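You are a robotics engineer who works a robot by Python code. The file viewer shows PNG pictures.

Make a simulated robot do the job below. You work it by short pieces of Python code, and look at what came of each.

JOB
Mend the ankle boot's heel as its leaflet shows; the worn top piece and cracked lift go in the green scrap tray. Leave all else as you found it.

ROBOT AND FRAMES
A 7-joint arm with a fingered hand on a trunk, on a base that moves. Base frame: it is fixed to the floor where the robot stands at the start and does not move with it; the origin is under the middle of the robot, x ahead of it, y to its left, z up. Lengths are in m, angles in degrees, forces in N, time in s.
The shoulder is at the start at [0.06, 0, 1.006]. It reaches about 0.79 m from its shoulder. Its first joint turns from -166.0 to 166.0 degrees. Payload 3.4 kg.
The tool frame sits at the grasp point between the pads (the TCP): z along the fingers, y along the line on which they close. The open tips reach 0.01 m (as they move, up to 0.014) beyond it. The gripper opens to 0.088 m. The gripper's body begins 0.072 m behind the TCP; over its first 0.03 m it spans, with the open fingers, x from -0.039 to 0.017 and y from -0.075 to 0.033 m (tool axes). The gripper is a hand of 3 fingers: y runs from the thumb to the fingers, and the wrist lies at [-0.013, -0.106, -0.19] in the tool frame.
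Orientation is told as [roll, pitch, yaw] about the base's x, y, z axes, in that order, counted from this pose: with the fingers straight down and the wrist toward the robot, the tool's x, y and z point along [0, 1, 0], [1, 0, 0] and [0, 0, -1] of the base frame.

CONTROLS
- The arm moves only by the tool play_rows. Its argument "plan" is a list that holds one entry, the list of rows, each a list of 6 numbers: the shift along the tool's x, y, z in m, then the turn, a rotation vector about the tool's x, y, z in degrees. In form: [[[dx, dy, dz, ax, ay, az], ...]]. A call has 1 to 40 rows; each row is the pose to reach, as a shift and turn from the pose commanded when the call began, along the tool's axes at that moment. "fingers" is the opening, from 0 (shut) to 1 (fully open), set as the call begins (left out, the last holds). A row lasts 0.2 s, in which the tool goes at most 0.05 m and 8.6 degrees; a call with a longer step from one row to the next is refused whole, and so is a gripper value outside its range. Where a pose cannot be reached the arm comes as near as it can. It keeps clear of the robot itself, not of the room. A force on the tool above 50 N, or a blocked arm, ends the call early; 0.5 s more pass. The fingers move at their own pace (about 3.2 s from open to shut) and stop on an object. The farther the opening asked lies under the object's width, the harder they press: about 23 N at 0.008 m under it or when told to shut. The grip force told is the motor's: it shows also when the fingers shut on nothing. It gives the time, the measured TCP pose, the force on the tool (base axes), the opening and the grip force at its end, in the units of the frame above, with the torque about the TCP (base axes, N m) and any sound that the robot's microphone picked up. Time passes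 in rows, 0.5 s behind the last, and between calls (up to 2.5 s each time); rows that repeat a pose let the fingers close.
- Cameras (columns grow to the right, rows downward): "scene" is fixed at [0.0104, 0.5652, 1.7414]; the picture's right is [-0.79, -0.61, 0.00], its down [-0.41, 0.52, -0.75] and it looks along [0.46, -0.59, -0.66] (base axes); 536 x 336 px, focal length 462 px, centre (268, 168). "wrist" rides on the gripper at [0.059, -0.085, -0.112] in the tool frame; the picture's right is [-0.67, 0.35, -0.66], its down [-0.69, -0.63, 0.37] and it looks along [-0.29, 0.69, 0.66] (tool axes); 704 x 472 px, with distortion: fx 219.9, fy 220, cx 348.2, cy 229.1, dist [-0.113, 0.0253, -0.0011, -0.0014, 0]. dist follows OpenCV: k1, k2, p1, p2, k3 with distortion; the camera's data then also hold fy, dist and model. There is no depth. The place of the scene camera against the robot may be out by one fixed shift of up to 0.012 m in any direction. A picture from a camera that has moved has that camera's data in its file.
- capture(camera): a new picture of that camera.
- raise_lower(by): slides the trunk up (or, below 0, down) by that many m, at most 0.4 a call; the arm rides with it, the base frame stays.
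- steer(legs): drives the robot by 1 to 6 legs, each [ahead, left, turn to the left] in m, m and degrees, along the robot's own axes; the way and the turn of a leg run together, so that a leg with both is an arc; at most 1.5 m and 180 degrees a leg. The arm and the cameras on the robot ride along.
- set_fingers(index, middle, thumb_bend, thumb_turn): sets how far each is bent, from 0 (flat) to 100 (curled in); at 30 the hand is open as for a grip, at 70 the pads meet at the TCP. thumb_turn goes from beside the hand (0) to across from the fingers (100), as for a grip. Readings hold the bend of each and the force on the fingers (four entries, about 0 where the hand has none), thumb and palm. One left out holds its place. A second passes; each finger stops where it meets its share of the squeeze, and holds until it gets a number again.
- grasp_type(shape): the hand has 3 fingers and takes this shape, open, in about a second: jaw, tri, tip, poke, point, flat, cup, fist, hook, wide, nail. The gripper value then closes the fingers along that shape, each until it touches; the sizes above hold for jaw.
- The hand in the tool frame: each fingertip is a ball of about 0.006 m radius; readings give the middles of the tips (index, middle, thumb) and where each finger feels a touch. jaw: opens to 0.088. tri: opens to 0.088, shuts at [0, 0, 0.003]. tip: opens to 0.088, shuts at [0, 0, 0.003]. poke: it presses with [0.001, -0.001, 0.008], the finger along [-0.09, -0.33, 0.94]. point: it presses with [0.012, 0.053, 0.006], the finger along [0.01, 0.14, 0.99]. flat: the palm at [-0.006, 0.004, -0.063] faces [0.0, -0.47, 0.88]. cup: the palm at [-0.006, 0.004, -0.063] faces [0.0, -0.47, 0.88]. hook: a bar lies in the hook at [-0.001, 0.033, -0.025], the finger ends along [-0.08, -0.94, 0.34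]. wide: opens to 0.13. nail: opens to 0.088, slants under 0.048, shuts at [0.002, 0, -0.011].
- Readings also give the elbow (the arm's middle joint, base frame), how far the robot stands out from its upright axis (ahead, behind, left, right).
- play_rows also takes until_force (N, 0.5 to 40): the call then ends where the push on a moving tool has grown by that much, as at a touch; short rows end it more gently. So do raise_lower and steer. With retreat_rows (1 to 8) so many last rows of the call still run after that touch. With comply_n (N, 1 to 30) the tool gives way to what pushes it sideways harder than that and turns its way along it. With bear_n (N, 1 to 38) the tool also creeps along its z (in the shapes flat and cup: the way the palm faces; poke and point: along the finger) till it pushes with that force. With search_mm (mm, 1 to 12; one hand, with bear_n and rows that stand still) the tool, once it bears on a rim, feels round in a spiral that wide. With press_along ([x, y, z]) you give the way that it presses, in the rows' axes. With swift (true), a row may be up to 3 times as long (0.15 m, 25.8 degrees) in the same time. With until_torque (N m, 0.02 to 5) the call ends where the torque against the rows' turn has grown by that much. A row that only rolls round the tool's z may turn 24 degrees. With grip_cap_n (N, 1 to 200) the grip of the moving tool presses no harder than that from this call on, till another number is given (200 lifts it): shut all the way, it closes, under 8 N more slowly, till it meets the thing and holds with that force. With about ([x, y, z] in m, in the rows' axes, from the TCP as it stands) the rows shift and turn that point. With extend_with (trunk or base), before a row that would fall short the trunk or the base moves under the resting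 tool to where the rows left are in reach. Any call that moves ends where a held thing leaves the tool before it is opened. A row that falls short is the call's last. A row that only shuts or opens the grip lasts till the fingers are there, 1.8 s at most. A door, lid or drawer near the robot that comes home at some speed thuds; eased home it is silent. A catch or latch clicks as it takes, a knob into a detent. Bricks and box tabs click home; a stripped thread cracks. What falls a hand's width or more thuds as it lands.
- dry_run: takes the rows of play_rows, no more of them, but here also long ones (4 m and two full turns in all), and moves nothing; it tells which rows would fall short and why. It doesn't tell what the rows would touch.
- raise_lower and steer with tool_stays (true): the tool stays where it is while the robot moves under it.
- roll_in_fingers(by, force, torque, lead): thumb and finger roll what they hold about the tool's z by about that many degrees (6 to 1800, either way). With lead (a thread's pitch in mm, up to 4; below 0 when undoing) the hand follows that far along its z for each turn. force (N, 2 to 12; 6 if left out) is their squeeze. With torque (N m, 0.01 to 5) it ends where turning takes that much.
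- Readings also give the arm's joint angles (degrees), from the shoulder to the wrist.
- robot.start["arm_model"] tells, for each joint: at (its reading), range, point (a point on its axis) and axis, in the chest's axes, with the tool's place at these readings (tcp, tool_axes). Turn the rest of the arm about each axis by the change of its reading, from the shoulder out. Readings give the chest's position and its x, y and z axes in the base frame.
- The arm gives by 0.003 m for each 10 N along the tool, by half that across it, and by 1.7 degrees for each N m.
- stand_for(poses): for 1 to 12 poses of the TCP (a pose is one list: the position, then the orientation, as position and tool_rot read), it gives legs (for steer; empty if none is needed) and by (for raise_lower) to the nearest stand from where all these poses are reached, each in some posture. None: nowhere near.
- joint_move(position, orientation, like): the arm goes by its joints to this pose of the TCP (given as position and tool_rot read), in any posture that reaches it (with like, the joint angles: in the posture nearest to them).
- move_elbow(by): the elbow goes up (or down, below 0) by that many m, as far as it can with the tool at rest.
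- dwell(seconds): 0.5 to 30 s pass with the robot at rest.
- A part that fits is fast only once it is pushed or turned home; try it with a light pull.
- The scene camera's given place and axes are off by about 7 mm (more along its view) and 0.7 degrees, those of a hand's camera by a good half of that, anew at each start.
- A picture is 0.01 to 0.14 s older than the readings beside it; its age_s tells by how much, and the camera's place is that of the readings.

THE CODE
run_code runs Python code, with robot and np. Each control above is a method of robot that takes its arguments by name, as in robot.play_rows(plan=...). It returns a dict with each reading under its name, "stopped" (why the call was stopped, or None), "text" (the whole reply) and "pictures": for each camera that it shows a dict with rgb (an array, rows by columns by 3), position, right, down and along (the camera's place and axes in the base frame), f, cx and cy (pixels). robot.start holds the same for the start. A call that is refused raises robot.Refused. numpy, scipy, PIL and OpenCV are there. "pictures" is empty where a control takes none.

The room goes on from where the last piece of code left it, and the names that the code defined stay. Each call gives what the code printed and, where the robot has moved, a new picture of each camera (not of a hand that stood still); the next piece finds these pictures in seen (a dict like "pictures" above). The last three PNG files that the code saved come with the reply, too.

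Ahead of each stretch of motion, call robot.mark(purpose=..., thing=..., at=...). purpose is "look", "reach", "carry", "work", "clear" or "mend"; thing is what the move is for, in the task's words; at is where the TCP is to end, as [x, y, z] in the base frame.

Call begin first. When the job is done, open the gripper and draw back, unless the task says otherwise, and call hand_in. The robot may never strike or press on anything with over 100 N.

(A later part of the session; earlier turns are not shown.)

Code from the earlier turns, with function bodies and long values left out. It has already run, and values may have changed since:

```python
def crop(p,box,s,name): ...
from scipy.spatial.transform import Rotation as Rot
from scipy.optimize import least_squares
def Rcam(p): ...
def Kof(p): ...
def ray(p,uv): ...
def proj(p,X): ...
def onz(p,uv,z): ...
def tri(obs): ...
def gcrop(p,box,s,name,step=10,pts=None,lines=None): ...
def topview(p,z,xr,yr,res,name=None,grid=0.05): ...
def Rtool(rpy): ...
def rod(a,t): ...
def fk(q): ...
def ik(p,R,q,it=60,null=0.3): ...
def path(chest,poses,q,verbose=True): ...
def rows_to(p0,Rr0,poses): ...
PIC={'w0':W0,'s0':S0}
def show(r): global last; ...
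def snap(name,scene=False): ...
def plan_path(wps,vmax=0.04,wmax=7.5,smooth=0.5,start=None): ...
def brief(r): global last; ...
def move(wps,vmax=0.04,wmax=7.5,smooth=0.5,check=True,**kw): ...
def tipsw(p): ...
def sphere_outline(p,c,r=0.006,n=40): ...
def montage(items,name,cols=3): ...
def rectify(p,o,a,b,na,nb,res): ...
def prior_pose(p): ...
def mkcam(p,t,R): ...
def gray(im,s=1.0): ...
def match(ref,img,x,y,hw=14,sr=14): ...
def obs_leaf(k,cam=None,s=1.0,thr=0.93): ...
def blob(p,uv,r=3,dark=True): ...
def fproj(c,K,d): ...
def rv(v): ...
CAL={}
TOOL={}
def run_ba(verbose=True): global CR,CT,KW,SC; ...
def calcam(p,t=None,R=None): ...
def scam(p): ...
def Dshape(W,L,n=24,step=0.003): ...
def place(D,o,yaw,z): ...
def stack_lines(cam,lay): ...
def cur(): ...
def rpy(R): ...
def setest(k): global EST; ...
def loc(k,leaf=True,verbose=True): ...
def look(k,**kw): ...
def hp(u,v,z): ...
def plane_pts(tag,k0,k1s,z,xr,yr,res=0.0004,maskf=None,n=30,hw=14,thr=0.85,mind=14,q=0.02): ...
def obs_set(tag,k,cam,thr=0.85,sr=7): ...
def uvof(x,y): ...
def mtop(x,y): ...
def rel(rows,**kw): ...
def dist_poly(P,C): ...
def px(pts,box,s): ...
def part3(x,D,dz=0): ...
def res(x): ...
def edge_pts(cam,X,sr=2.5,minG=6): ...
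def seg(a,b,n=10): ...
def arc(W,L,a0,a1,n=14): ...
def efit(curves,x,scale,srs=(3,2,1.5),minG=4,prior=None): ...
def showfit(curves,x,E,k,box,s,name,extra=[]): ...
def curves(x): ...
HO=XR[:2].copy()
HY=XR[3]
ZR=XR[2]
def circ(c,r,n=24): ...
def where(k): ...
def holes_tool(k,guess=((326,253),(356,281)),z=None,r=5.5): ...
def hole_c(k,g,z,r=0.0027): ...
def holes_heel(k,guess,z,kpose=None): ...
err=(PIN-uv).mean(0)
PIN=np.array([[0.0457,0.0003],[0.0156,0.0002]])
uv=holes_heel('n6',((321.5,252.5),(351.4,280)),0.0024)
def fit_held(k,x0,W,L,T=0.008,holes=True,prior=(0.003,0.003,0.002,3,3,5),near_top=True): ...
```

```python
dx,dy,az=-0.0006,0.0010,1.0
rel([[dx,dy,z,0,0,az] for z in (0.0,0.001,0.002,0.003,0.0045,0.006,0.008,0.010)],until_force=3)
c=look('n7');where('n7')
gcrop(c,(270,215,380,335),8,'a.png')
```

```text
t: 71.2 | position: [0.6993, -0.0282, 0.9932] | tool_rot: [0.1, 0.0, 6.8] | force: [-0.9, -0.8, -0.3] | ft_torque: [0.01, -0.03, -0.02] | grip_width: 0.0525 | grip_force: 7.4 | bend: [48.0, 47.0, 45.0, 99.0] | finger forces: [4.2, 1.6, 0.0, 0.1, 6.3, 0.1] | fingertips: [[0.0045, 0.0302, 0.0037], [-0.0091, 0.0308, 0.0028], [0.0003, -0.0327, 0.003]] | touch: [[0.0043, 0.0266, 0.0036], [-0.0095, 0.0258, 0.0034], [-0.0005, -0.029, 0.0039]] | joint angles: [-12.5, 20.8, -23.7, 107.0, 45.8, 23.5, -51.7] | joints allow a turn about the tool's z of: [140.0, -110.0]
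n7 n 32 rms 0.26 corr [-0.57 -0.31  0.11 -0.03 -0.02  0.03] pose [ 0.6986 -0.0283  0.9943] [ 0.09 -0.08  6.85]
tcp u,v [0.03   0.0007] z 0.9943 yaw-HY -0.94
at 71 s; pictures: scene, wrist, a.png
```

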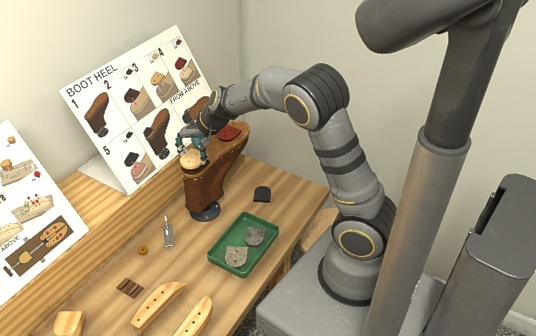

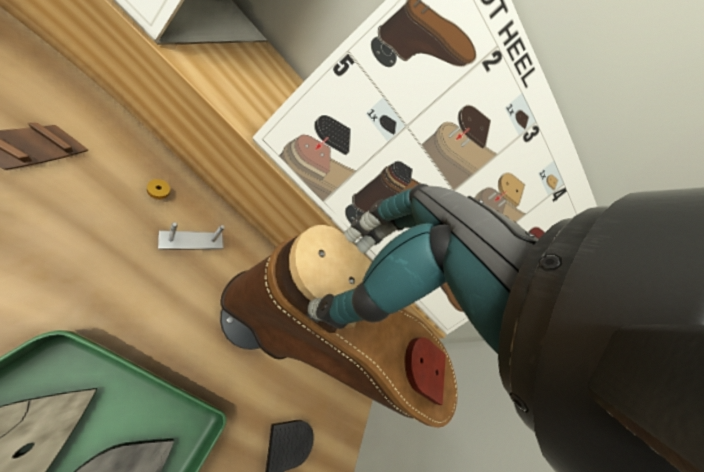

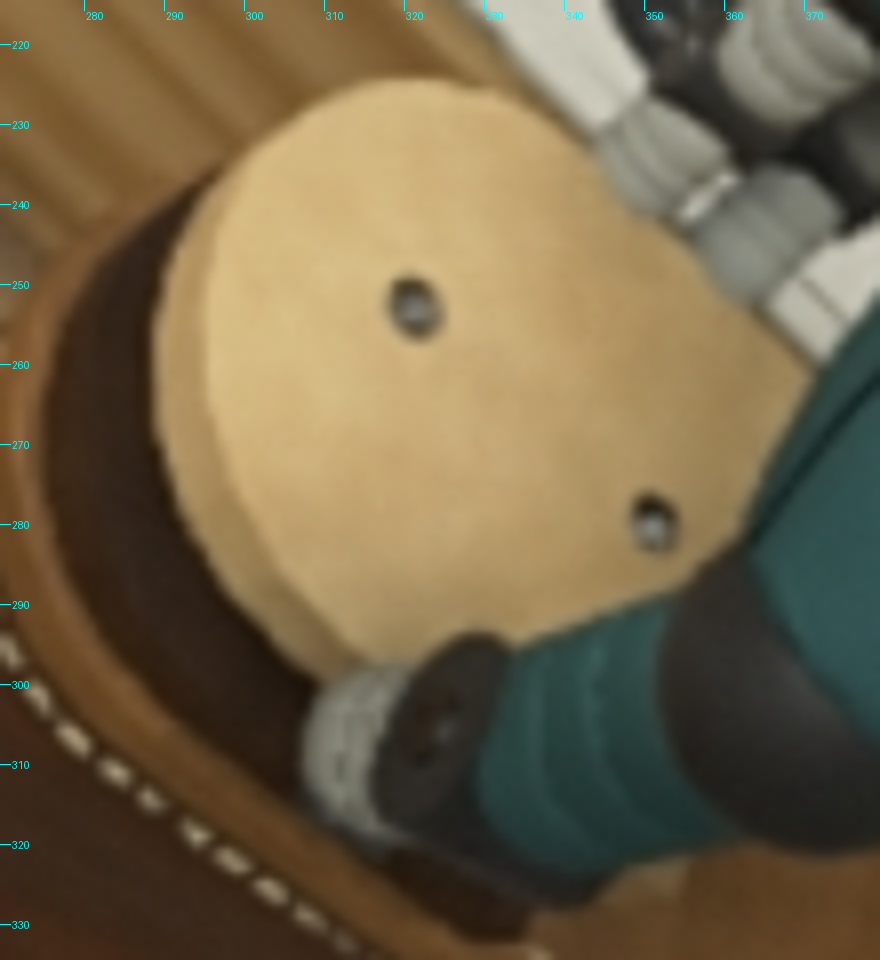

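```python
rel([[0,0,z,0,0,-0.5] for z in (0.003,0.006,0.009,0.011,0.0125,0.014,0.0155)],until_force=5)
c=look('n8');where('n8')
gcrop(c,(265,215,380,335),8,'a.png',lines=[proj(c,place(Dshape(0.0537,0.0637),HO,HY,ZR-0.008))])
```

```text
t: 73.4 | position: [0.699, -0.0289, 0.9826] | tool_rot: [0.2, -0.1, 7.3] | force: [-0.2, 0.9, 1.8] | ft_torque: [-0.01, -0.05, -0.03] | grip_width: 0.0506 | grip_force: 7.0 | bend: [48.0, 48.0, 47.0, 100.0] | finger forces: [4.3, 2.0, 0.0, 0.0, 6.6, 0.0] | fingertips: [[0.0045, 0.0302, 0.0037], [-0.0091, 0.0308, 0.0028], [0.0001, -0.0333, 0.0023]] | touch: [[0.0039, 0.0256, 0.0039], [-0.0089, 0.0259, 0.0028], [0.0003, -0.0283, 0.0024]] | joint angles: [-10.0, 21.9, -21.1, 107.6, 49.1, 22.0, -55.9] | joints allow a turn about the tool's z of: [150.0, -120.0] | stopped in row 7: the force on the tool changed by as much as was asked; the commanded pose now lies on the row's line, as far along as the tool got
n8 n 32 rms 0.48 corr [-0.5   0.01  0.1  -0.08 -0.09  0.05] pose [ 0.6983 -0.0288  0.9822] [ 0.06 -0.16  7.38]
tcp u,v [0.0296 0.0003] z 0.9822 yaw-HY -0.41
at 73 s; pictures: scene, wrist, a.png
```

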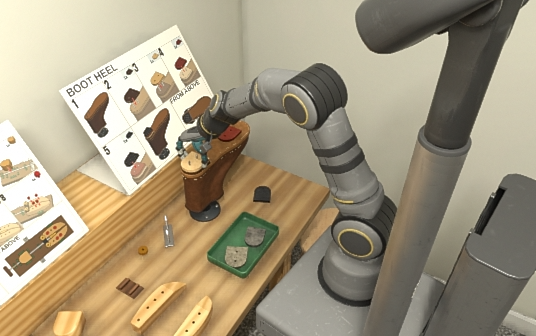

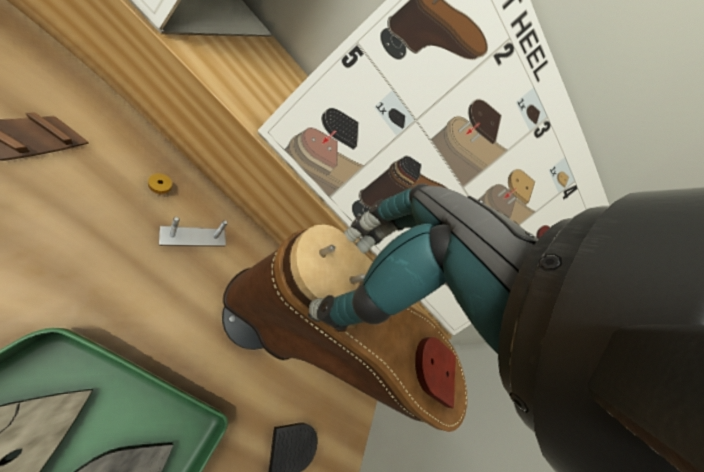

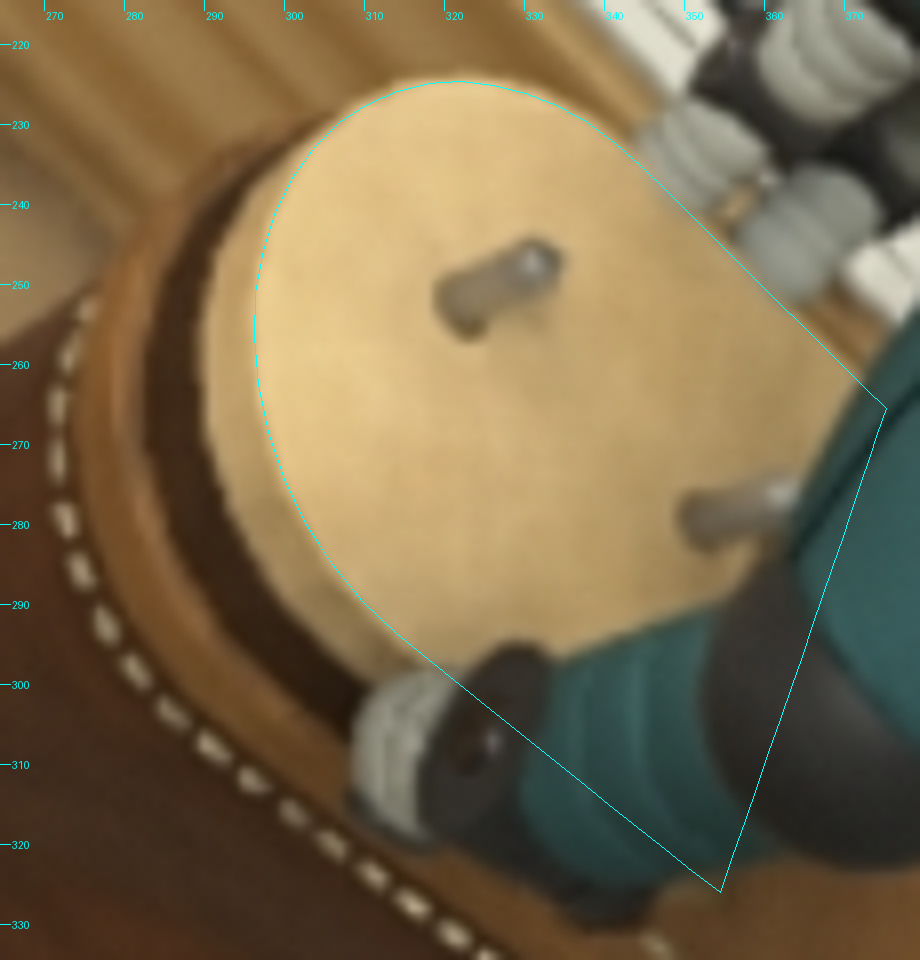

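```python
Hr=np.array([onz(CAL['k1'],blob(PIC['k1'],g,3.5),0.9722) for g in [(404,361),(419.7,373)]]);print(Hr,np.linalg.norm(Hr[0]-Hr[1]))
M=Hr.mean(0);d=Hr[0]-Hr[1];RY=np.degrees(np.arctan2(-d[0],d[1]));print(M,RY)
robot.mark(purpose='clear',thing='new tan lift',at=list(hp(0.03,0,1.015)))
rel([[0,0,0]]*2,fingers=0.74)
snap('n9',True)
robot.mark(purpose='reach',thing='red lift',at=[M[0],M[1],0.975])
G=M+Rtool([0,0,RY])@np.array([-0.001,0.0007,0])
move([[*hp(0.0296,0.0003,1.022),HY],[G[0]-0.002,G[1]+0.02,1.018,RY],[G[0],G[1],0.998,RY]],vmax=0.03,smooth=0.25)
c=look('q1')
Hr2=np.array([onz(c,blob(c,g,5),0.9722) for g in proj(c,Hr)]);print(Hr2,np.linalg.norm(Hr2[0]-Hr2[1]))
gcrop(c,(250,200,400,350),7,'b.png',pts=proj(c,Hr))
```

```text
[[ 0.7141 -0.165   0.9722]
 [ 0.7184 -0.1948  0.9722]] 0.030118925355757848
[ 0.7163 -0.1799  0.9722] 8.23985209489269
t: 74.7 | position: [0.6993, -0.0277, 0.9807] | tool_rot: [0.1, -0.1, 7.3] | force: [-0.4, 0.1, -0.3] | mean force: [0.13, 0.1, 0.79] | ft_torque: [0.0, 0.04, -0.01] | grip_width: 0.0654 | grip_force: 0.1 | bend: [40.0, 41.0, 41.0, 99.0] | finger forces: [0.0, 0.0, 0.0, 0.1, 0.0, 0.0] | fingertips: [[0.0056, 0.0382, 0.0039], [-0.0097, 0.0387, 0.0025], [0.0008, -0.039, 0.0022]] | joint angles: [-10.1, 21.9, -21.2, 107.7, 49.0, 22.0, -55.7] | joints allow a turn about the tool's z of: [150.0, -120.0]
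t: 77.1 | position: [0.716, -0.1821, 0.9995] | tool_rot: [-0.2, 0.3, 7.9] | force: [-0.2, 0.2, 0.3] | ft_torque: [0.01, -0.01, -0.03] | grip_width: 0.0654 | grip_force: 0.0 | bend: [40.0, 41.0, 41.0, 99.0] | finger forces: [0.0, 0.1, 0.2, 0.0, 0.0, 0.1] | fingertips: [[0.0056, 0.0382, 0.0039], [-0.0097, 0.0387, 0.0025], [0.0008, -0.039, 0.0022]] | joint angles: [11.0, 33.2, -22.0, 87.3, 52.5, 40.8, -69.4] | joints allow a turn about the tool's z of: [130.0, -60.0]
q1 n 31 rms 1.05 corr [-0.53  0.22  0.11 -0.04 -0.06  0.02] pose [ 0.7149 -0.1817  0.9996] [-0.25  0.32  7.92]
[[ 0.7144 -0.1651  0.9722]
 [ 0.7186 -0.1947  0.9722]] 0.029944129976216354
at 77 s; pictures: scene, wrist, b.png
```

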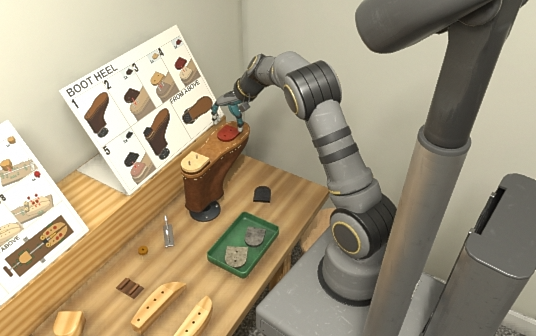

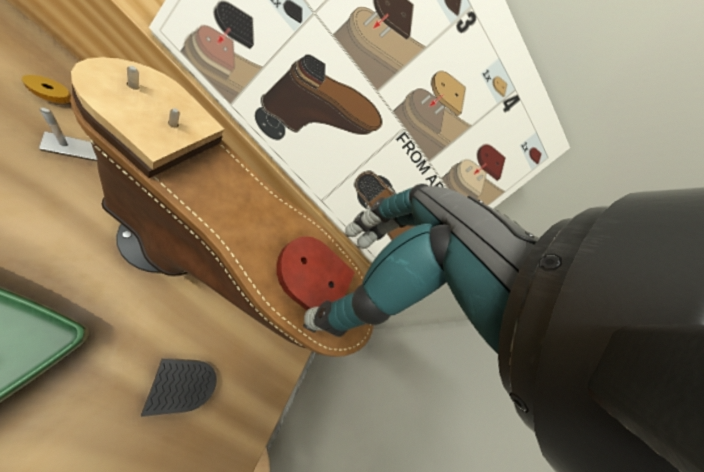

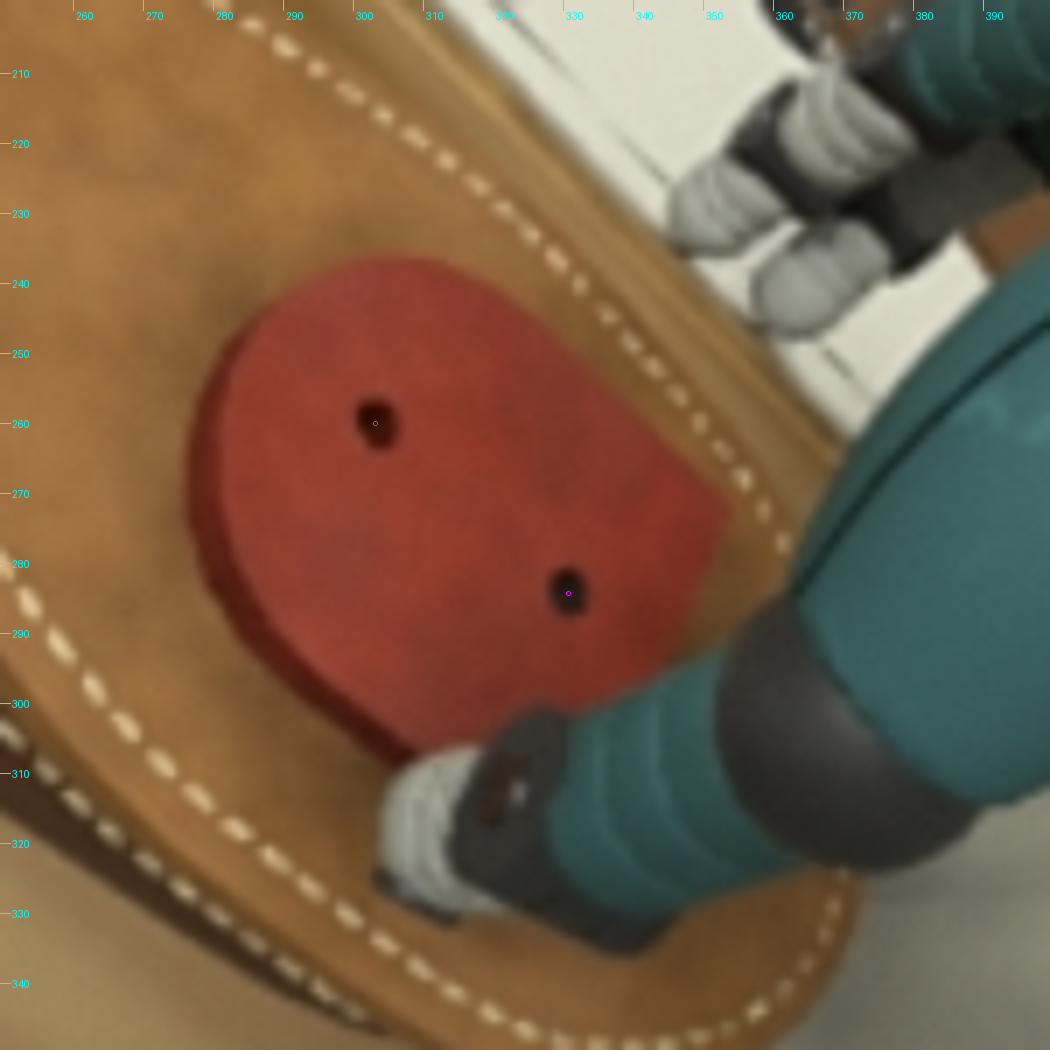

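```python
G=Hr2.mean(0)+Rtool([0,0,RY])@np.array([-0.001,0.0005,0])
move([[G[0],G[1],0.986,0,-0.4,RY],[G[0],G[1],0.970,0,-0.4,RY]],vmax=0.005,fingers=0.70,until_force=3)
c=look('q2');print((Hr2.mean(0)-TOOL['q2'][0])@TOOL['q2'][1])
off=(Hr2.mean(0)-TOOL['q2'][0])@TOOL['q2'][1]
if off[2]<0.004 and abs(off[1])<0.0025:
    rel([[0,0,0]]*6,fingers=0.35,grip_cap_n=7,bear_n=4)
    c=look('q3')
gcrop(c,(260,200,400,345),7.5,'b.png',pts=proj(c,Hr2))
```

```text
t: 79.3 | position: [0.7179, -0.181, 0.9742] | tool_rot: [0.2, -0.7, 8.4] | force: [-0.2, -0.5, 0.7] | ft_torque: [0.01, 0.02, 0.03] | grip_width: 0.0621 | grip_force: 0.0 | bend: [42.0, 42.0, 42.0, 99.0] | finger forces: [0.1, 0.9, 0.0, 0.0, 0.6, 0.0] | fingertips: [[0.0054, 0.0373, 0.0036], [-0.0104, 0.0359, 0.0037], [-0.0003, -0.037, 0.003]] | touch: [-, [-0.0082, 0.0369, 0.0096], [0.0027, -0.0422, 0.009]] | joint angles: [11.9, 35.9, -21.2, 88.5, 58.6, 38.8, -75.6] | joints allow a turn about the tool's z of: [130.0, -60.0] | stopped in row 8: the force on the tool changed by as much as was asked; the commanded pose now lies on the row's line, as far along as the tool got
q2 n 32 rms 1.12 corr [-0.38 -0.74 -0.36 -0.02 -0.04  0.01] pose [ 0.7174 -0.1811  0.9746] [ 0.23 -0.7   8.4 ]
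[ 0.0012 -0.0007  0.0024]
t: 81.2 | position: [0.7177, -0.1803, 0.9753] | tool_rot: [0.2, -0.6, 8.3] | force: [1.6, -0.4, 3.9] | mean force: [-0.46, -0.13, 4.0] | ft_torque: [-0.03, 0.12, 0.02] | grip_width: 0.048 | grip_force: 7.1 | bend: [49.0, 49.0, 47.0, 100.0] | finger forces: [3.5, 3.6, 0.0, 0.0, 10.6, 0.0] | fingertips: [[0.0053, 0.0287, 0.0031], [-0.0093, 0.029, 0.0035], [0.0002, -0.0314, 0.0031]] | touch: [[0.0048, 0.0247, 0.0024], [-0.0096, 0.0257, 0.0044], [0.0011, -0.0305, 0.0053]] | joint angles: [11.8, 35.8, -21.2, 88.5, 58.3, 38.9, -75.5] | joints allow a turn about the tool's z of: [130.0, -60.0]
q3 n 32 rms 1.13 corr [-0.67 -1.05 -0.63 -0.05 -0.01  0.04] pose [ 0.7166 -0.1811  0.9751] [ 0.19 -0.56  8.4 ]
at 81 s; pictures: scene, wrist, b.png
```

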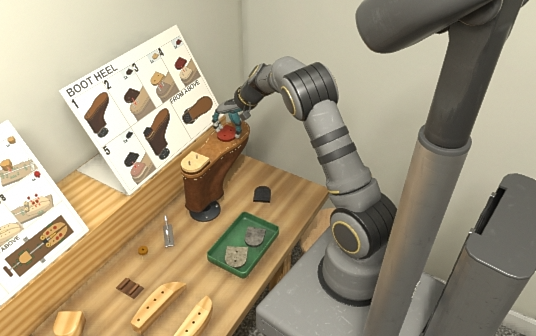

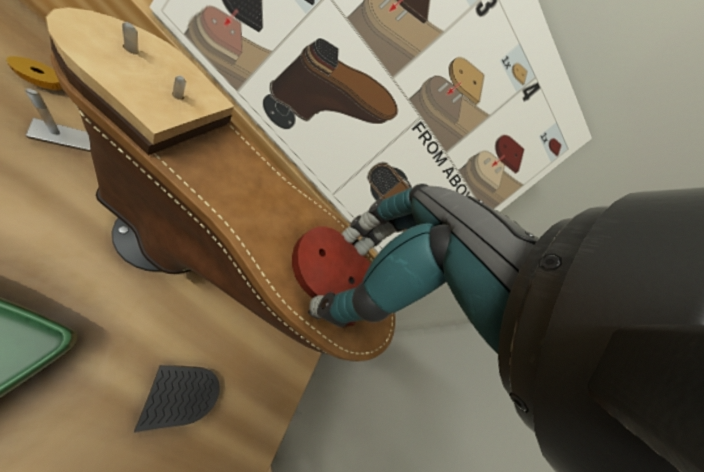

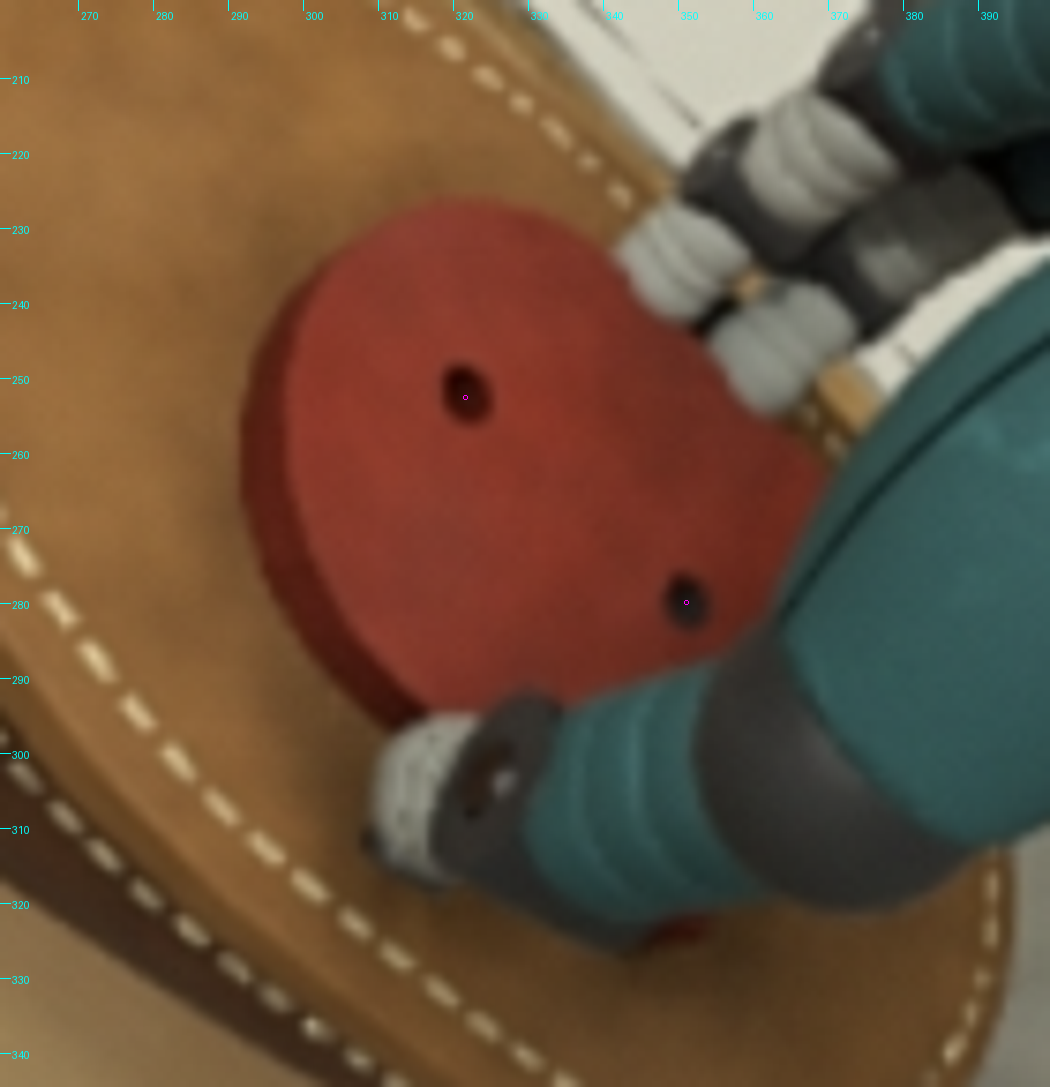

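```python
robot.mark(purpose='carry',thing='red lift',at=list(hp(0.0296,0.0003,0.991)))
rel([[0,0,-d] for d in (0.003,0.009,0.016,0.020)])
c=look('q4')
H3=holes_tool('q3',((321,252),(351,280)),z=0.0028);H4=holes_tool('q4',((321,252),(351,280)),z=0.0028)
if np.abs(H3-H4).max()<0.0012 and last['grip_force']>4:
    p,e=cur()
    move([[p[0]-0.001,p[1]+0.01,1.025,0,-0.5,HY],[*hp(0.0296,0.0,1.028),0,-0.4,HY],[*hp(0.0296,0.0,1.013),0,-0.4,HY]],vmax=0.025,smooth=0.3)
    c=look('q5');where('q5')
    uv=holes_heel('q5',((321.5,252.5),(351.4,280)),0.0028);print((PIN-uv)*1e3)
gcrop(c,(260,200,400,345),7.5,'b.png')
```

```text
t: 82.5 | position: [0.7179, -0.1825, 0.9941] | tool_rot: [0.2, -0.7, 8.3] | force: [0.2, -0.4, -0.3] | ft_torque: [-0.01, -0.01, -0.03] | grip_width: 0.048 | grip_force: 7.1 | bend: [49.0, 48.0, 47.0, 100.0] | finger forces: [3.8, 3.3, 0.0, 0.0, 7.1, 0.0] | fingertips: [[0.0053, 0.0287, 0.0031], [-0.0105, 0.0296, 0.003], [-0.0016, -0.0304, 0.002]] | touch: [[0.0051, 0.025, 0.003], [-0.0088, 0.0249, 0.0047], [-0.0009, -0.0266, 0.0029]] | joint angles: [11.2, 34.2, -22.4, 87.5, 56.0, 40.9, -72.7] | joints allow a turn about the tool's z of: [130.0, -60.0]
q4 n 33 rms 1.24 corr [-1.15 -0.25 -0.49 -0.01 -0.05  0.  ] pose [ 0.7166 -0.1827  0.9934] [ 0.2  -0.69  8.39]
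q3 px [321.58 252.   351.1  279.69] holes mid (tool) [0.0013 0.0003 0.0028] dist 0.0301 ang 0.49
q4 px [322.18 252.22 351.19 279.8 ] holes mid (tool) [0.001  0.0003 0.0028] dist 0.0298 ang 0.94
t: 85.1 | position: [0.698, -0.0269, 1.0127] | tool_rot: [0.0, -0.3, 7.9] | force: [0.1, -0.4, -0.1] | ft_torque: [0.02, 0.03, 0.01] | grip_width: 0.0471 | grip_force: 6.8 | bend: [48.0, 49.0, 48.0, 99.0] | finger forces: [3.8, 3.4, 0.0, 0.0, 7.2, 0.1] | fingertips: [[0.0053, 0.0297, 0.0032], [-0.0093, 0.0291, 0.0046], [0.0028, -0.0305, 0.003]] | touch: [[0.005, 0.0258, 0.0036], [-0.009, 0.0251, 0.0037], [0.001, -0.0267, 0.0027]] | joint angles: [-12.3, 18.7, -23.5, 105.8, 41.1, 25.7, -48.0] | joints allow a turn about the tool's z of: [140.0, -110.0]
q5 n 32 rms 0.80 corr [ 0.68 -0.09  0.64 -0.05 -0.04 -0.  ] pose [ 0.6989 -0.0271  1.0133] [-0.01 -0.24  7.87]
tcp u,v [0.0312 0.0011] z 1.0133 yaw-HY 0.08
q5 tool [[16.84, 0.9], [-12.93, -0.4]] r [np.float64(2.61), np.float64(2.59)] heel uv [[48.05, 2.01], [18.27, 0.75]]
[[-2.3456 -1.7052]
 [-2.6741 -0.5549]]
at 85 s; pictures: scene, wrist, b.png
```

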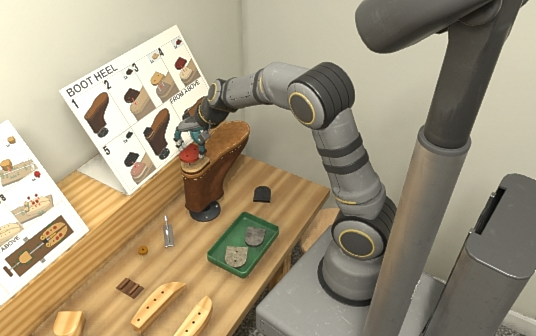

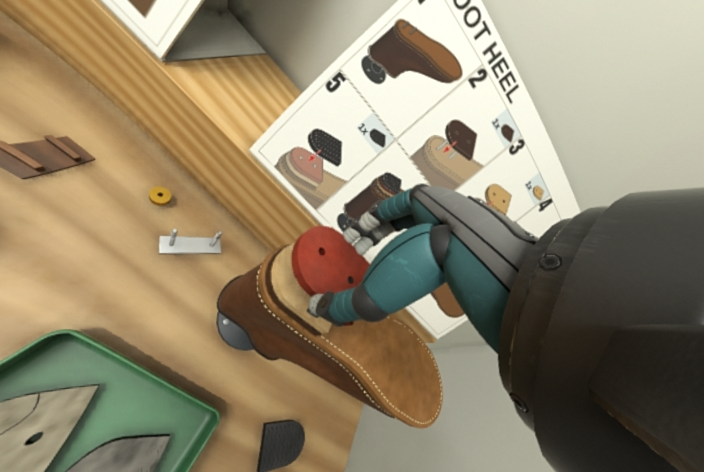

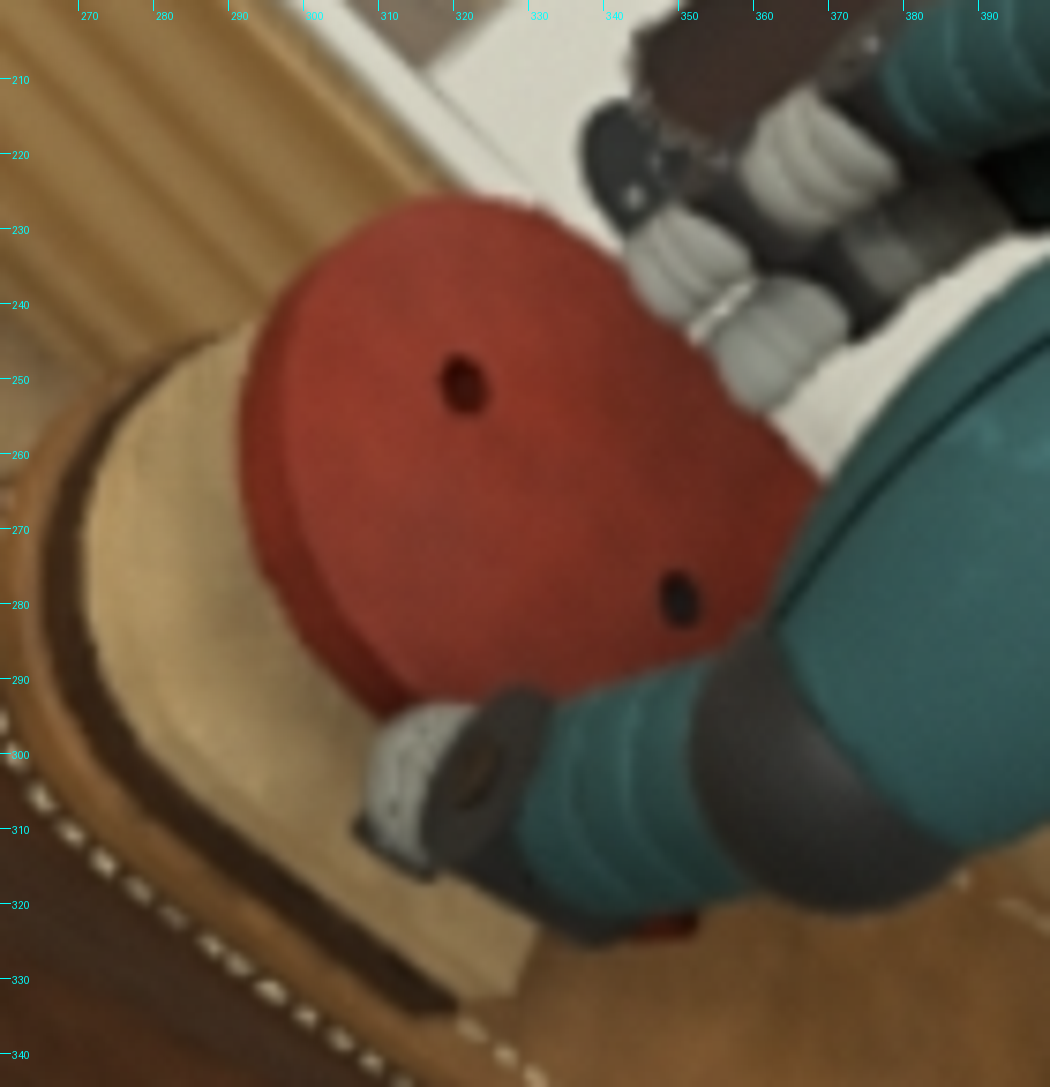

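```python
for k in ['q3','q4','q5']: fit_held(k,[0.0014,0.0,0.0026,0,0,1],0.0517,0.0627)
dx,dy,az=-0.0024,-0.0008,-1.6
rel([[dx*.6,dy*.6,0.002,0,0,az*.6],[dx,dy,0.005,0,0,az],[dx,dy,0.008,0,0,az]])
c=look('q6');where('q6')
uv=holes_heel('q6',((321.5,251.5),(350.6,279.6)),0.0028);print((PIN-uv)*1e3)
```

```text
fit [0.0009, 0.00062, 0.00343, 0.19919, -0.31576, 1.11311] rms 0.21 n [3, 10, 14, 13, 17, 17] sd [0.0001 0.0002 0.0003 0.3593 0.3603 0.3823]
fit [0.00055, 0.00073, 0.00342, 0.47285, 1.38716, 0.19964] rms 0.25 n [2, 10, 14, 13, 17, 17] sd [0.0001 0.0003 0.0003 0.4069 0.3442 0.3783]
fit [0.00149, 0.00092, 0.00373, 0.56506, -0.01728, 2.45898] rms 0.24 n [3, 9, 14, 13, 17, 17] sd [0.0001 0.0002 0.0003 0.3561 0.3767 0.4181]
t: 86.2 | position: [0.6981, -0.0289, 1.0048] | tool_rot: [-0.1, -0.1, 9.4] | force: [0.5, 1.0, -0.6] | ft_torque: [0.03, -0.02, 0.02] | grip_width: 0.0471 | grip_force: 7.0 | bend: [48.0, 49.0, 48.0, 99.0] | finger forces: [3.9, 3.6, 0.1, 0.0, 7.6, 0.1] | fingertips: [[0.0053, 0.0297, 0.0032], [-0.01, 0.0287, 0.0036], [0.0013, -0.0312, 0.0029]] | touch: [[0.0048, 0.0247, 0.004], [-0.0097, 0.0259, 0.0047], [0.0007, -0.0268, 0.0027]] | joint angles: [-9.8, 19.4, -21.4, 106.2, 44.0, 25.6, -52.9] | joints allow a turn about the tool's z of: [150.0, -110.0]
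q6 n 30 rms 0.39 corr [ 0.3  -0.13  0.51 -0.03 -0.1   0.01] pose [ 0.6981 -0.0291  1.0059] [-0.08 -0.2   9.42]
tcp u,v [0.0293 0.0001] z 1.0059 yaw-HY 1.63
q6 tool [[16.14, 0.67], [-13.64, -0.23]] r [np.float64(2.62), np.float64(2.61)] heel uv [[45.49, 0.31], [15.69, 0.25]]
[[ 0.2101 -0.0061]
 [-0.0912 -0.0459]]
at 86 s; pictures: scene, wrist
```

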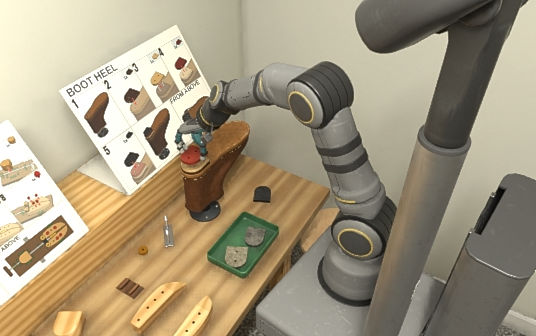

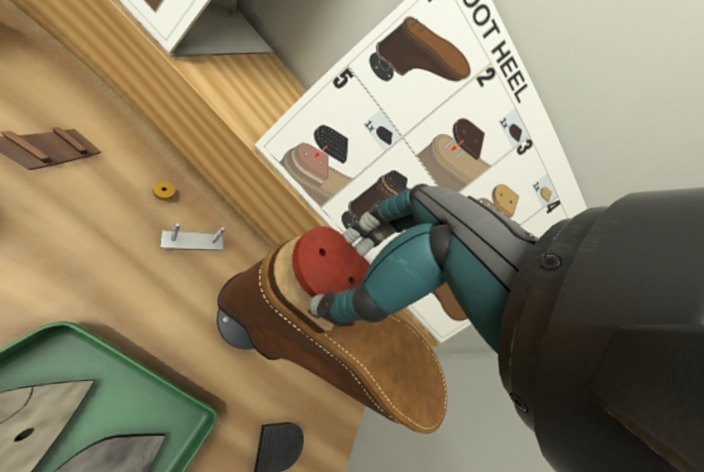

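```python
rel([[0,0,z] for z in (0.0015,0.003,0.0045,0.006,0.008,0.0105,0.013,0.0145,0.016,0.0175)],until_force=4)
c=look('q7');where('q7')
gcrop(c,(265,215,380,335),8,'a.png',lines=[proj(c,place(Dshape(0.0517,0.0627),HO,HY,ZR))])
```

```text
t: 89.0 | position: [0.6987, -0.0306, 0.9896] | tool_rot: [-0.1, -0.2, 9.4] | force: [-0.3, 1.2, 1.6] | ft_torque: [0.01, -0.04, 0.0] | grip_width: 0.0467 | grip_force: 6.7 | bend: [49.0, 49.0, 49.0, 100.0] | finger forces: [3.5, 3.8, 0.0, 0.1, 7.6, 0.0] | fingertips: [[0.0045, 0.0283, 0.0028], [-0.009, 0.0297, 0.0024], [-0.0001, -0.0317, 0.0015]] | touch: [[0.0048, 0.0254, 0.0028], [-0.0088, 0.0248, 0.0032], [-0.0002, -0.0273, 0.0016]] | joint angles: [-7.6, 21.0, -19.1, 106.9, 47.3, 23.6, -56.6] | joints allow a turn about the tool's z of: [150.0, -110.0] | stopped in row 10: the force on the tool changed by as much as was asked; the commanded pose now lies on the row's line, as far along as the tool got
q7 n 31 rms 0.34 corr [ 0.1   0.23  0.17 -0.02 -0.06  0.01] pose [ 0.6982 -0.0298  0.9905] [-0.09 -0.27  9.41]
tcp u,v [0.0286 0.0001] z 0.9905 yaw-HY 1.62
at 89 s; pictures: scene, wrist, a.png
```

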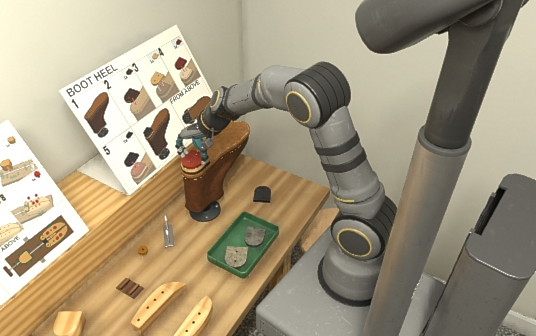

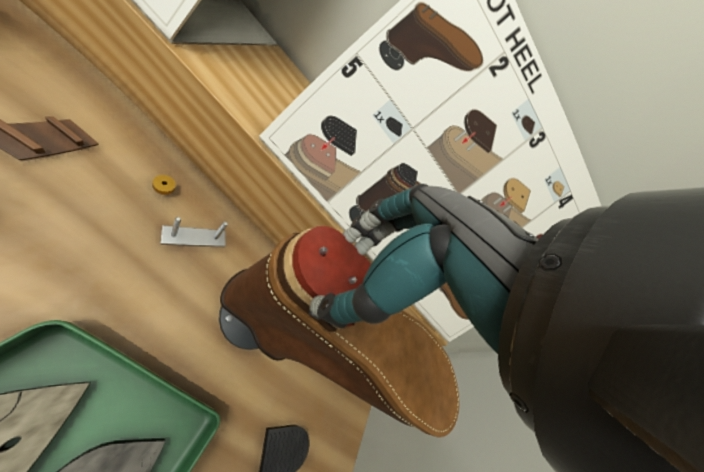

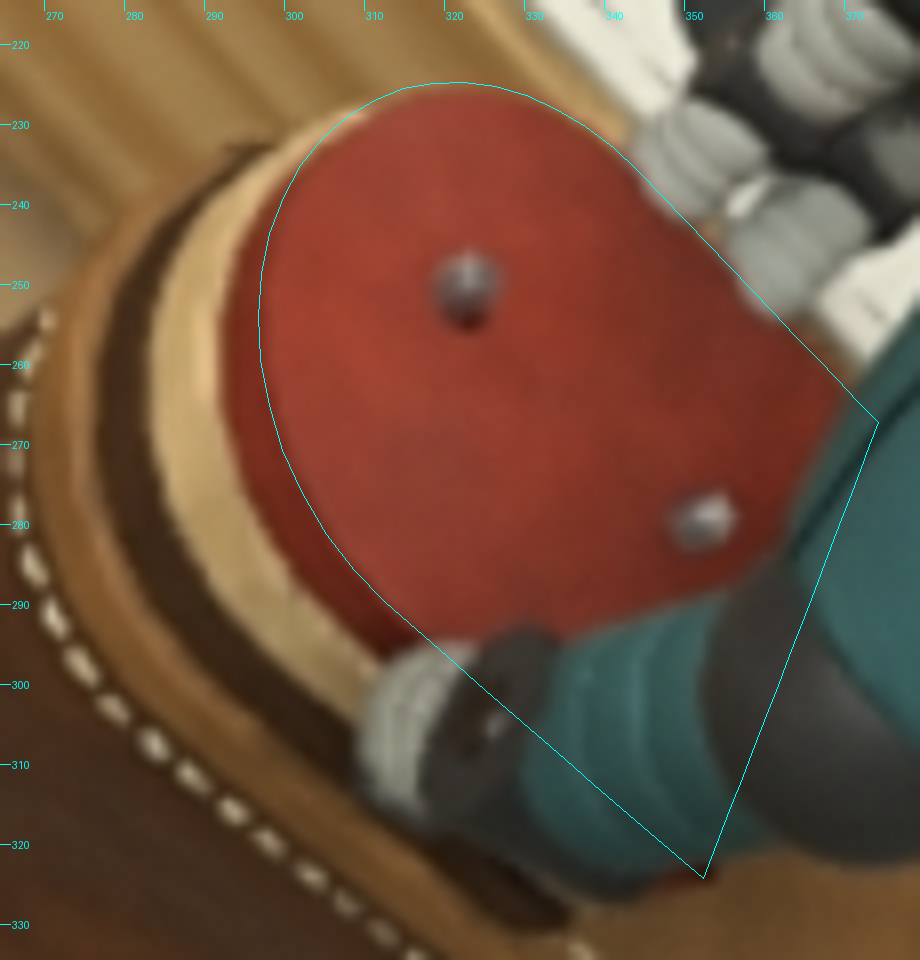

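```python
def bcurves(x):
    o=x[:2];z=x[2];y=x[3];W,L,T=x[4:7];P=lambda D,dz=0:place(D,o,y,z-dz)
    out=[]
    for k in BK:
        cp=CAL[k]['position'];R=Rtool([0,0,y])
        segs=[(seg([0.003,-W/2],[0.035,-W/2],8),[0,-1]),(seg([0.003,W/2],[0.035,W/2],8),[0,1]),(seg([0,-0.021],[0,0.021],10),[-1,0])]
        segs+=[(arc(W,L,a+2,a+28,4),[np.cos(np.radians(a+15)),np.sin(np.radians(a+15))]) for a in range(-90,90,30)]
        for i,(D,n) in enumerate(segs):
            key=(k,i)
            if key not in FACE:
                v=cp-P(D).mean(0);v[2]=0;FACE[key]=(R@np.r_[n,0])@v/np.linalg.norm(v)
            if abs(FACE[key])>0.25 or i<3: out.append((k,P(D,T if FACE[key]>0 else 0)))
    return out
FACE={};BK=['t1','t2','r7','q1','r1','w1']
XB,E=efit(bcurves,[0.5925,-0.1755,0.7892,215.5,0.050,0.062,0.0095],[.001]*3+[1]+[.001]*3)
def dl(k,x): return dict(lines=[proj(CAL[k],place(Dshape(x[4],x[5]),x[:2],x[3],x[2]-d)) for d in (0,x[6])])
ctr=place(np.array([[0.03,0]]),XB[:2],XB[3],XB[2])[0]
montage([(k,proj(CAL[k],ctr),50,dl(k,XB)) for k in BK],'a.png')
XH=np.r_[HO,ZR+XB[6],HY,XB[4:]]
gcrop(CAL['h1'],(250,245,358,355),8,'b.png',**dl('h1',XH));gcrop(CAL['h2'],(275,215,385,335),8,'c.png',**dl('h2',XH))
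```

```text
fit [0.59377, -0.17538, 0.78795, 213.31488, 0.04989, 0.06171, 0.00841] rms 0.18 n [8, 8, 10, 4, 4, 4, 4, 4, 8, 8, 10, 4, 4, 4, 4, 4, 8, 8, 10, 4, 4, 4, 4, 4, 8, 8, 10, 4, 4, 4, 4, 4, 8, 8, 10, 4, 4, 4, 4, 4, 8, 8, 10, 4, 4, 4, 4, 4] sd [0.0001 0.0001 0.0001 0.1357 0.0001 0.0001 0.0001]
at 89 s; pictures: a.png, b.png, c.png
```

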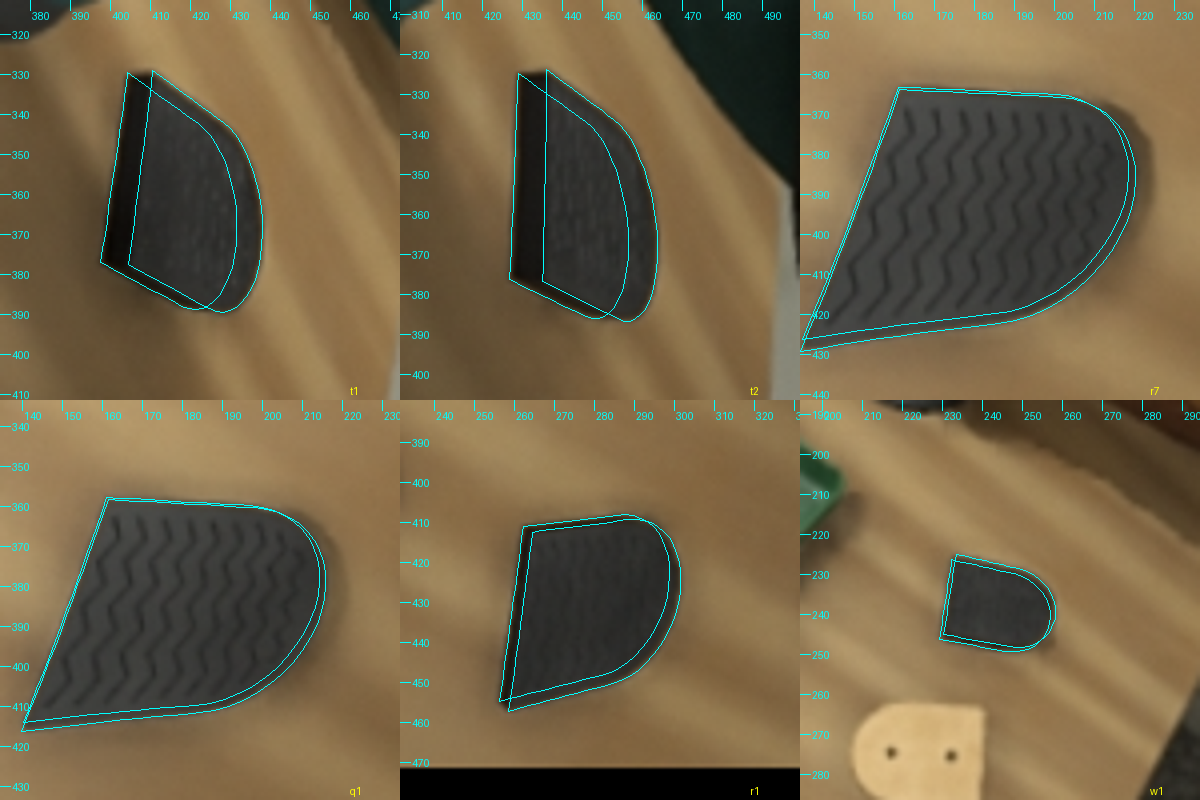

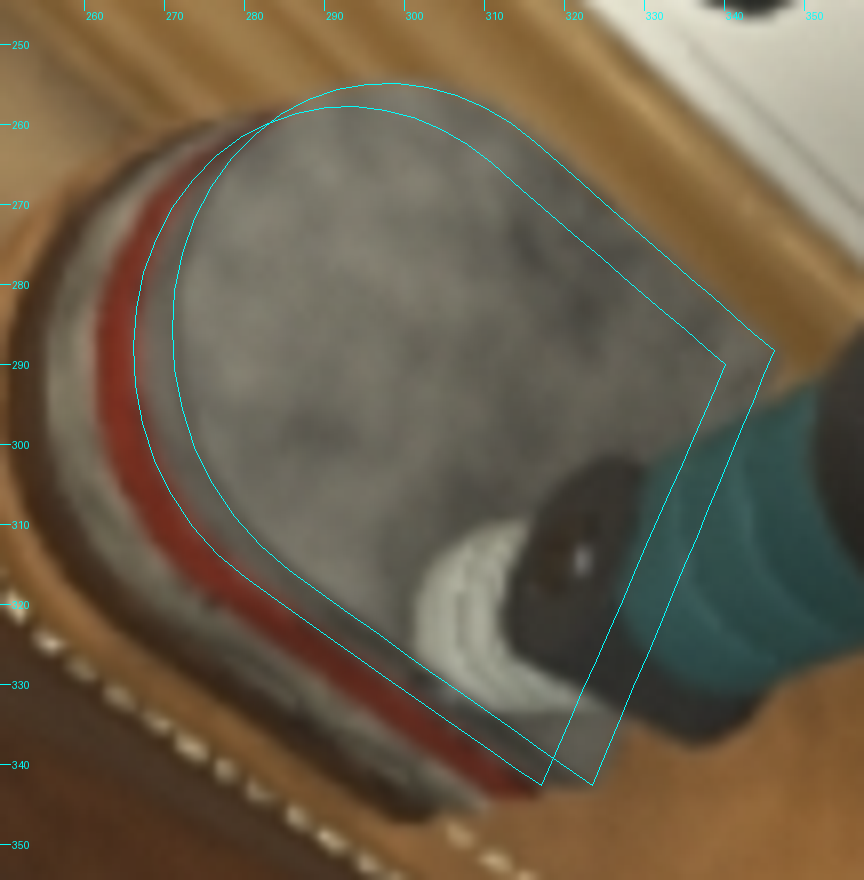

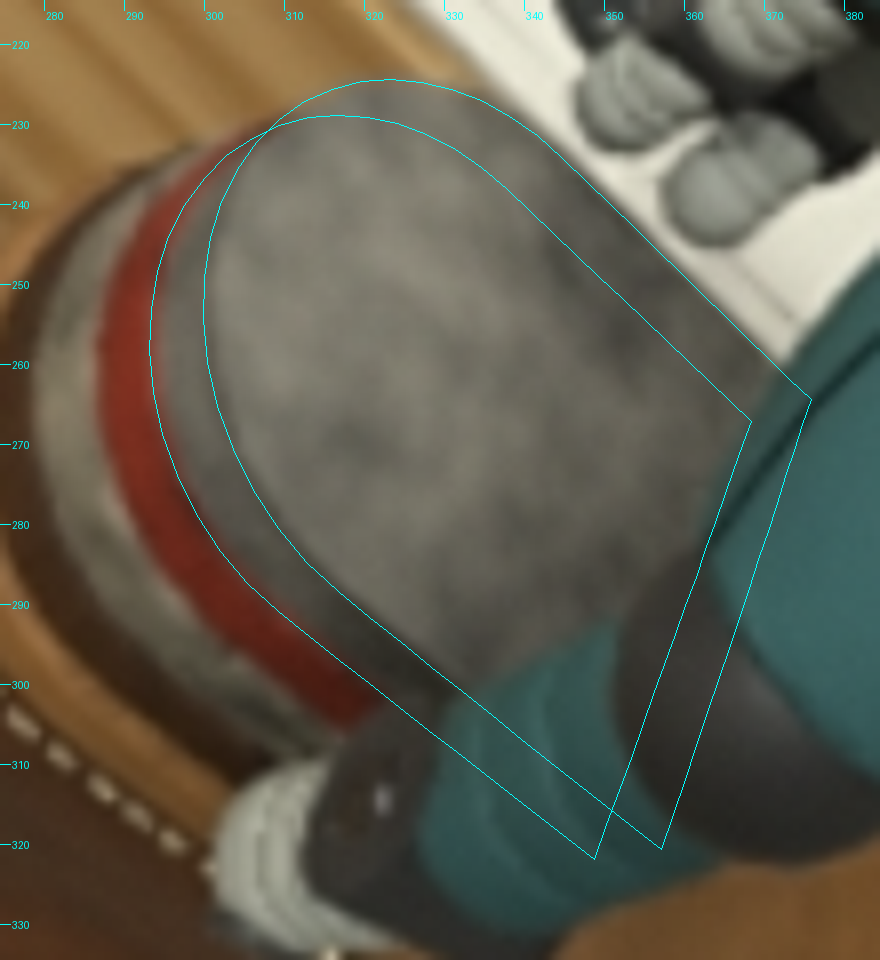

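```python
robot.mark(purpose='clear',thing='red lift',at=list(hp(0.029,0,1.025)))
rel([[0,0,0]]*2,fingers=0.72)
c=look('q8')
BY=XB[3]-270
GB=place(np.array([[0.031,0]]),XB[:2],XB[3],0.79)[0]+Rtool([0,0,BY])@np.array([0.001,0.0005,0]);print(GB,BY)
there=[[*hp(0.0286,0,1.03),8],[0.60,-0.09,1.025,-20],[0.575,-0.19,0.95,-50],[0.595,-0.198,0.86,BY],[GB[0],GB[1],0.818,BY]]
back=[[GB[0],GB[1],0.79,BY],[GB[0],GB[1],0.82,BY],[0.58,-0.19,0.90,-45],[0.58,-0.16,1.03,0],[0.64,-0.08,1.04,55],[*hp(0.031,0,1.035),97.6],[*hp(0.031,0,0.997),97.6]]
p,e=cur()
print(robot.dry_run(plan=[rows_to(p,Rtool(e),[(w[:3],Rtool([0,0,w[3]])) for w in there+back])])['text'])
```

```text
t: 90.3 | position: [0.699, -0.031, 0.9891] | tool_rot: [-0.1, -0.1, 9.4] | force: [0.3, 0.3, -0.1] | mean force: [-0.18, 0.19, 0.61] | ft_torque: [0.0, -0.03, -0.01] | grip_width: 0.0617 | grip_force: 0.0 | bend: [42.0, 41.0, 42.0, 99.0] | finger forces: [0.1, 0.0, 0.1, 0.1, 0.1, 0.0] | fingertips: [[0.0047, 0.0376, 0.0031], [-0.0088, 0.0377, 0.0036], [0.0003, -0.0379, 0.0027]] | joint angles: [-7.6, 21.1, -19.1, 106.9, 47.4, 23.6, -56.7] | joints allow a turn about the tool's z of: [150.0, -110.0]
q8 n 31 rms 0.33 corr [ 0.07  0.24  0.24 -0.02 -0.06  0.01] pose [ 0.6984 -0.0302  0.99  ] [-0.07 -0.2   9.42]
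[ 0.6119 -0.2012  0.79  ] -56.6851189338326
every row is in reach
fingertips at the last pose, as now bent (base frame): [[0.687, 0.008, 0.994], [0.701, 0.011, 0.994], [0.703, -0.065, 0.995]]
at 90 s; pictures: scene, wrist
```

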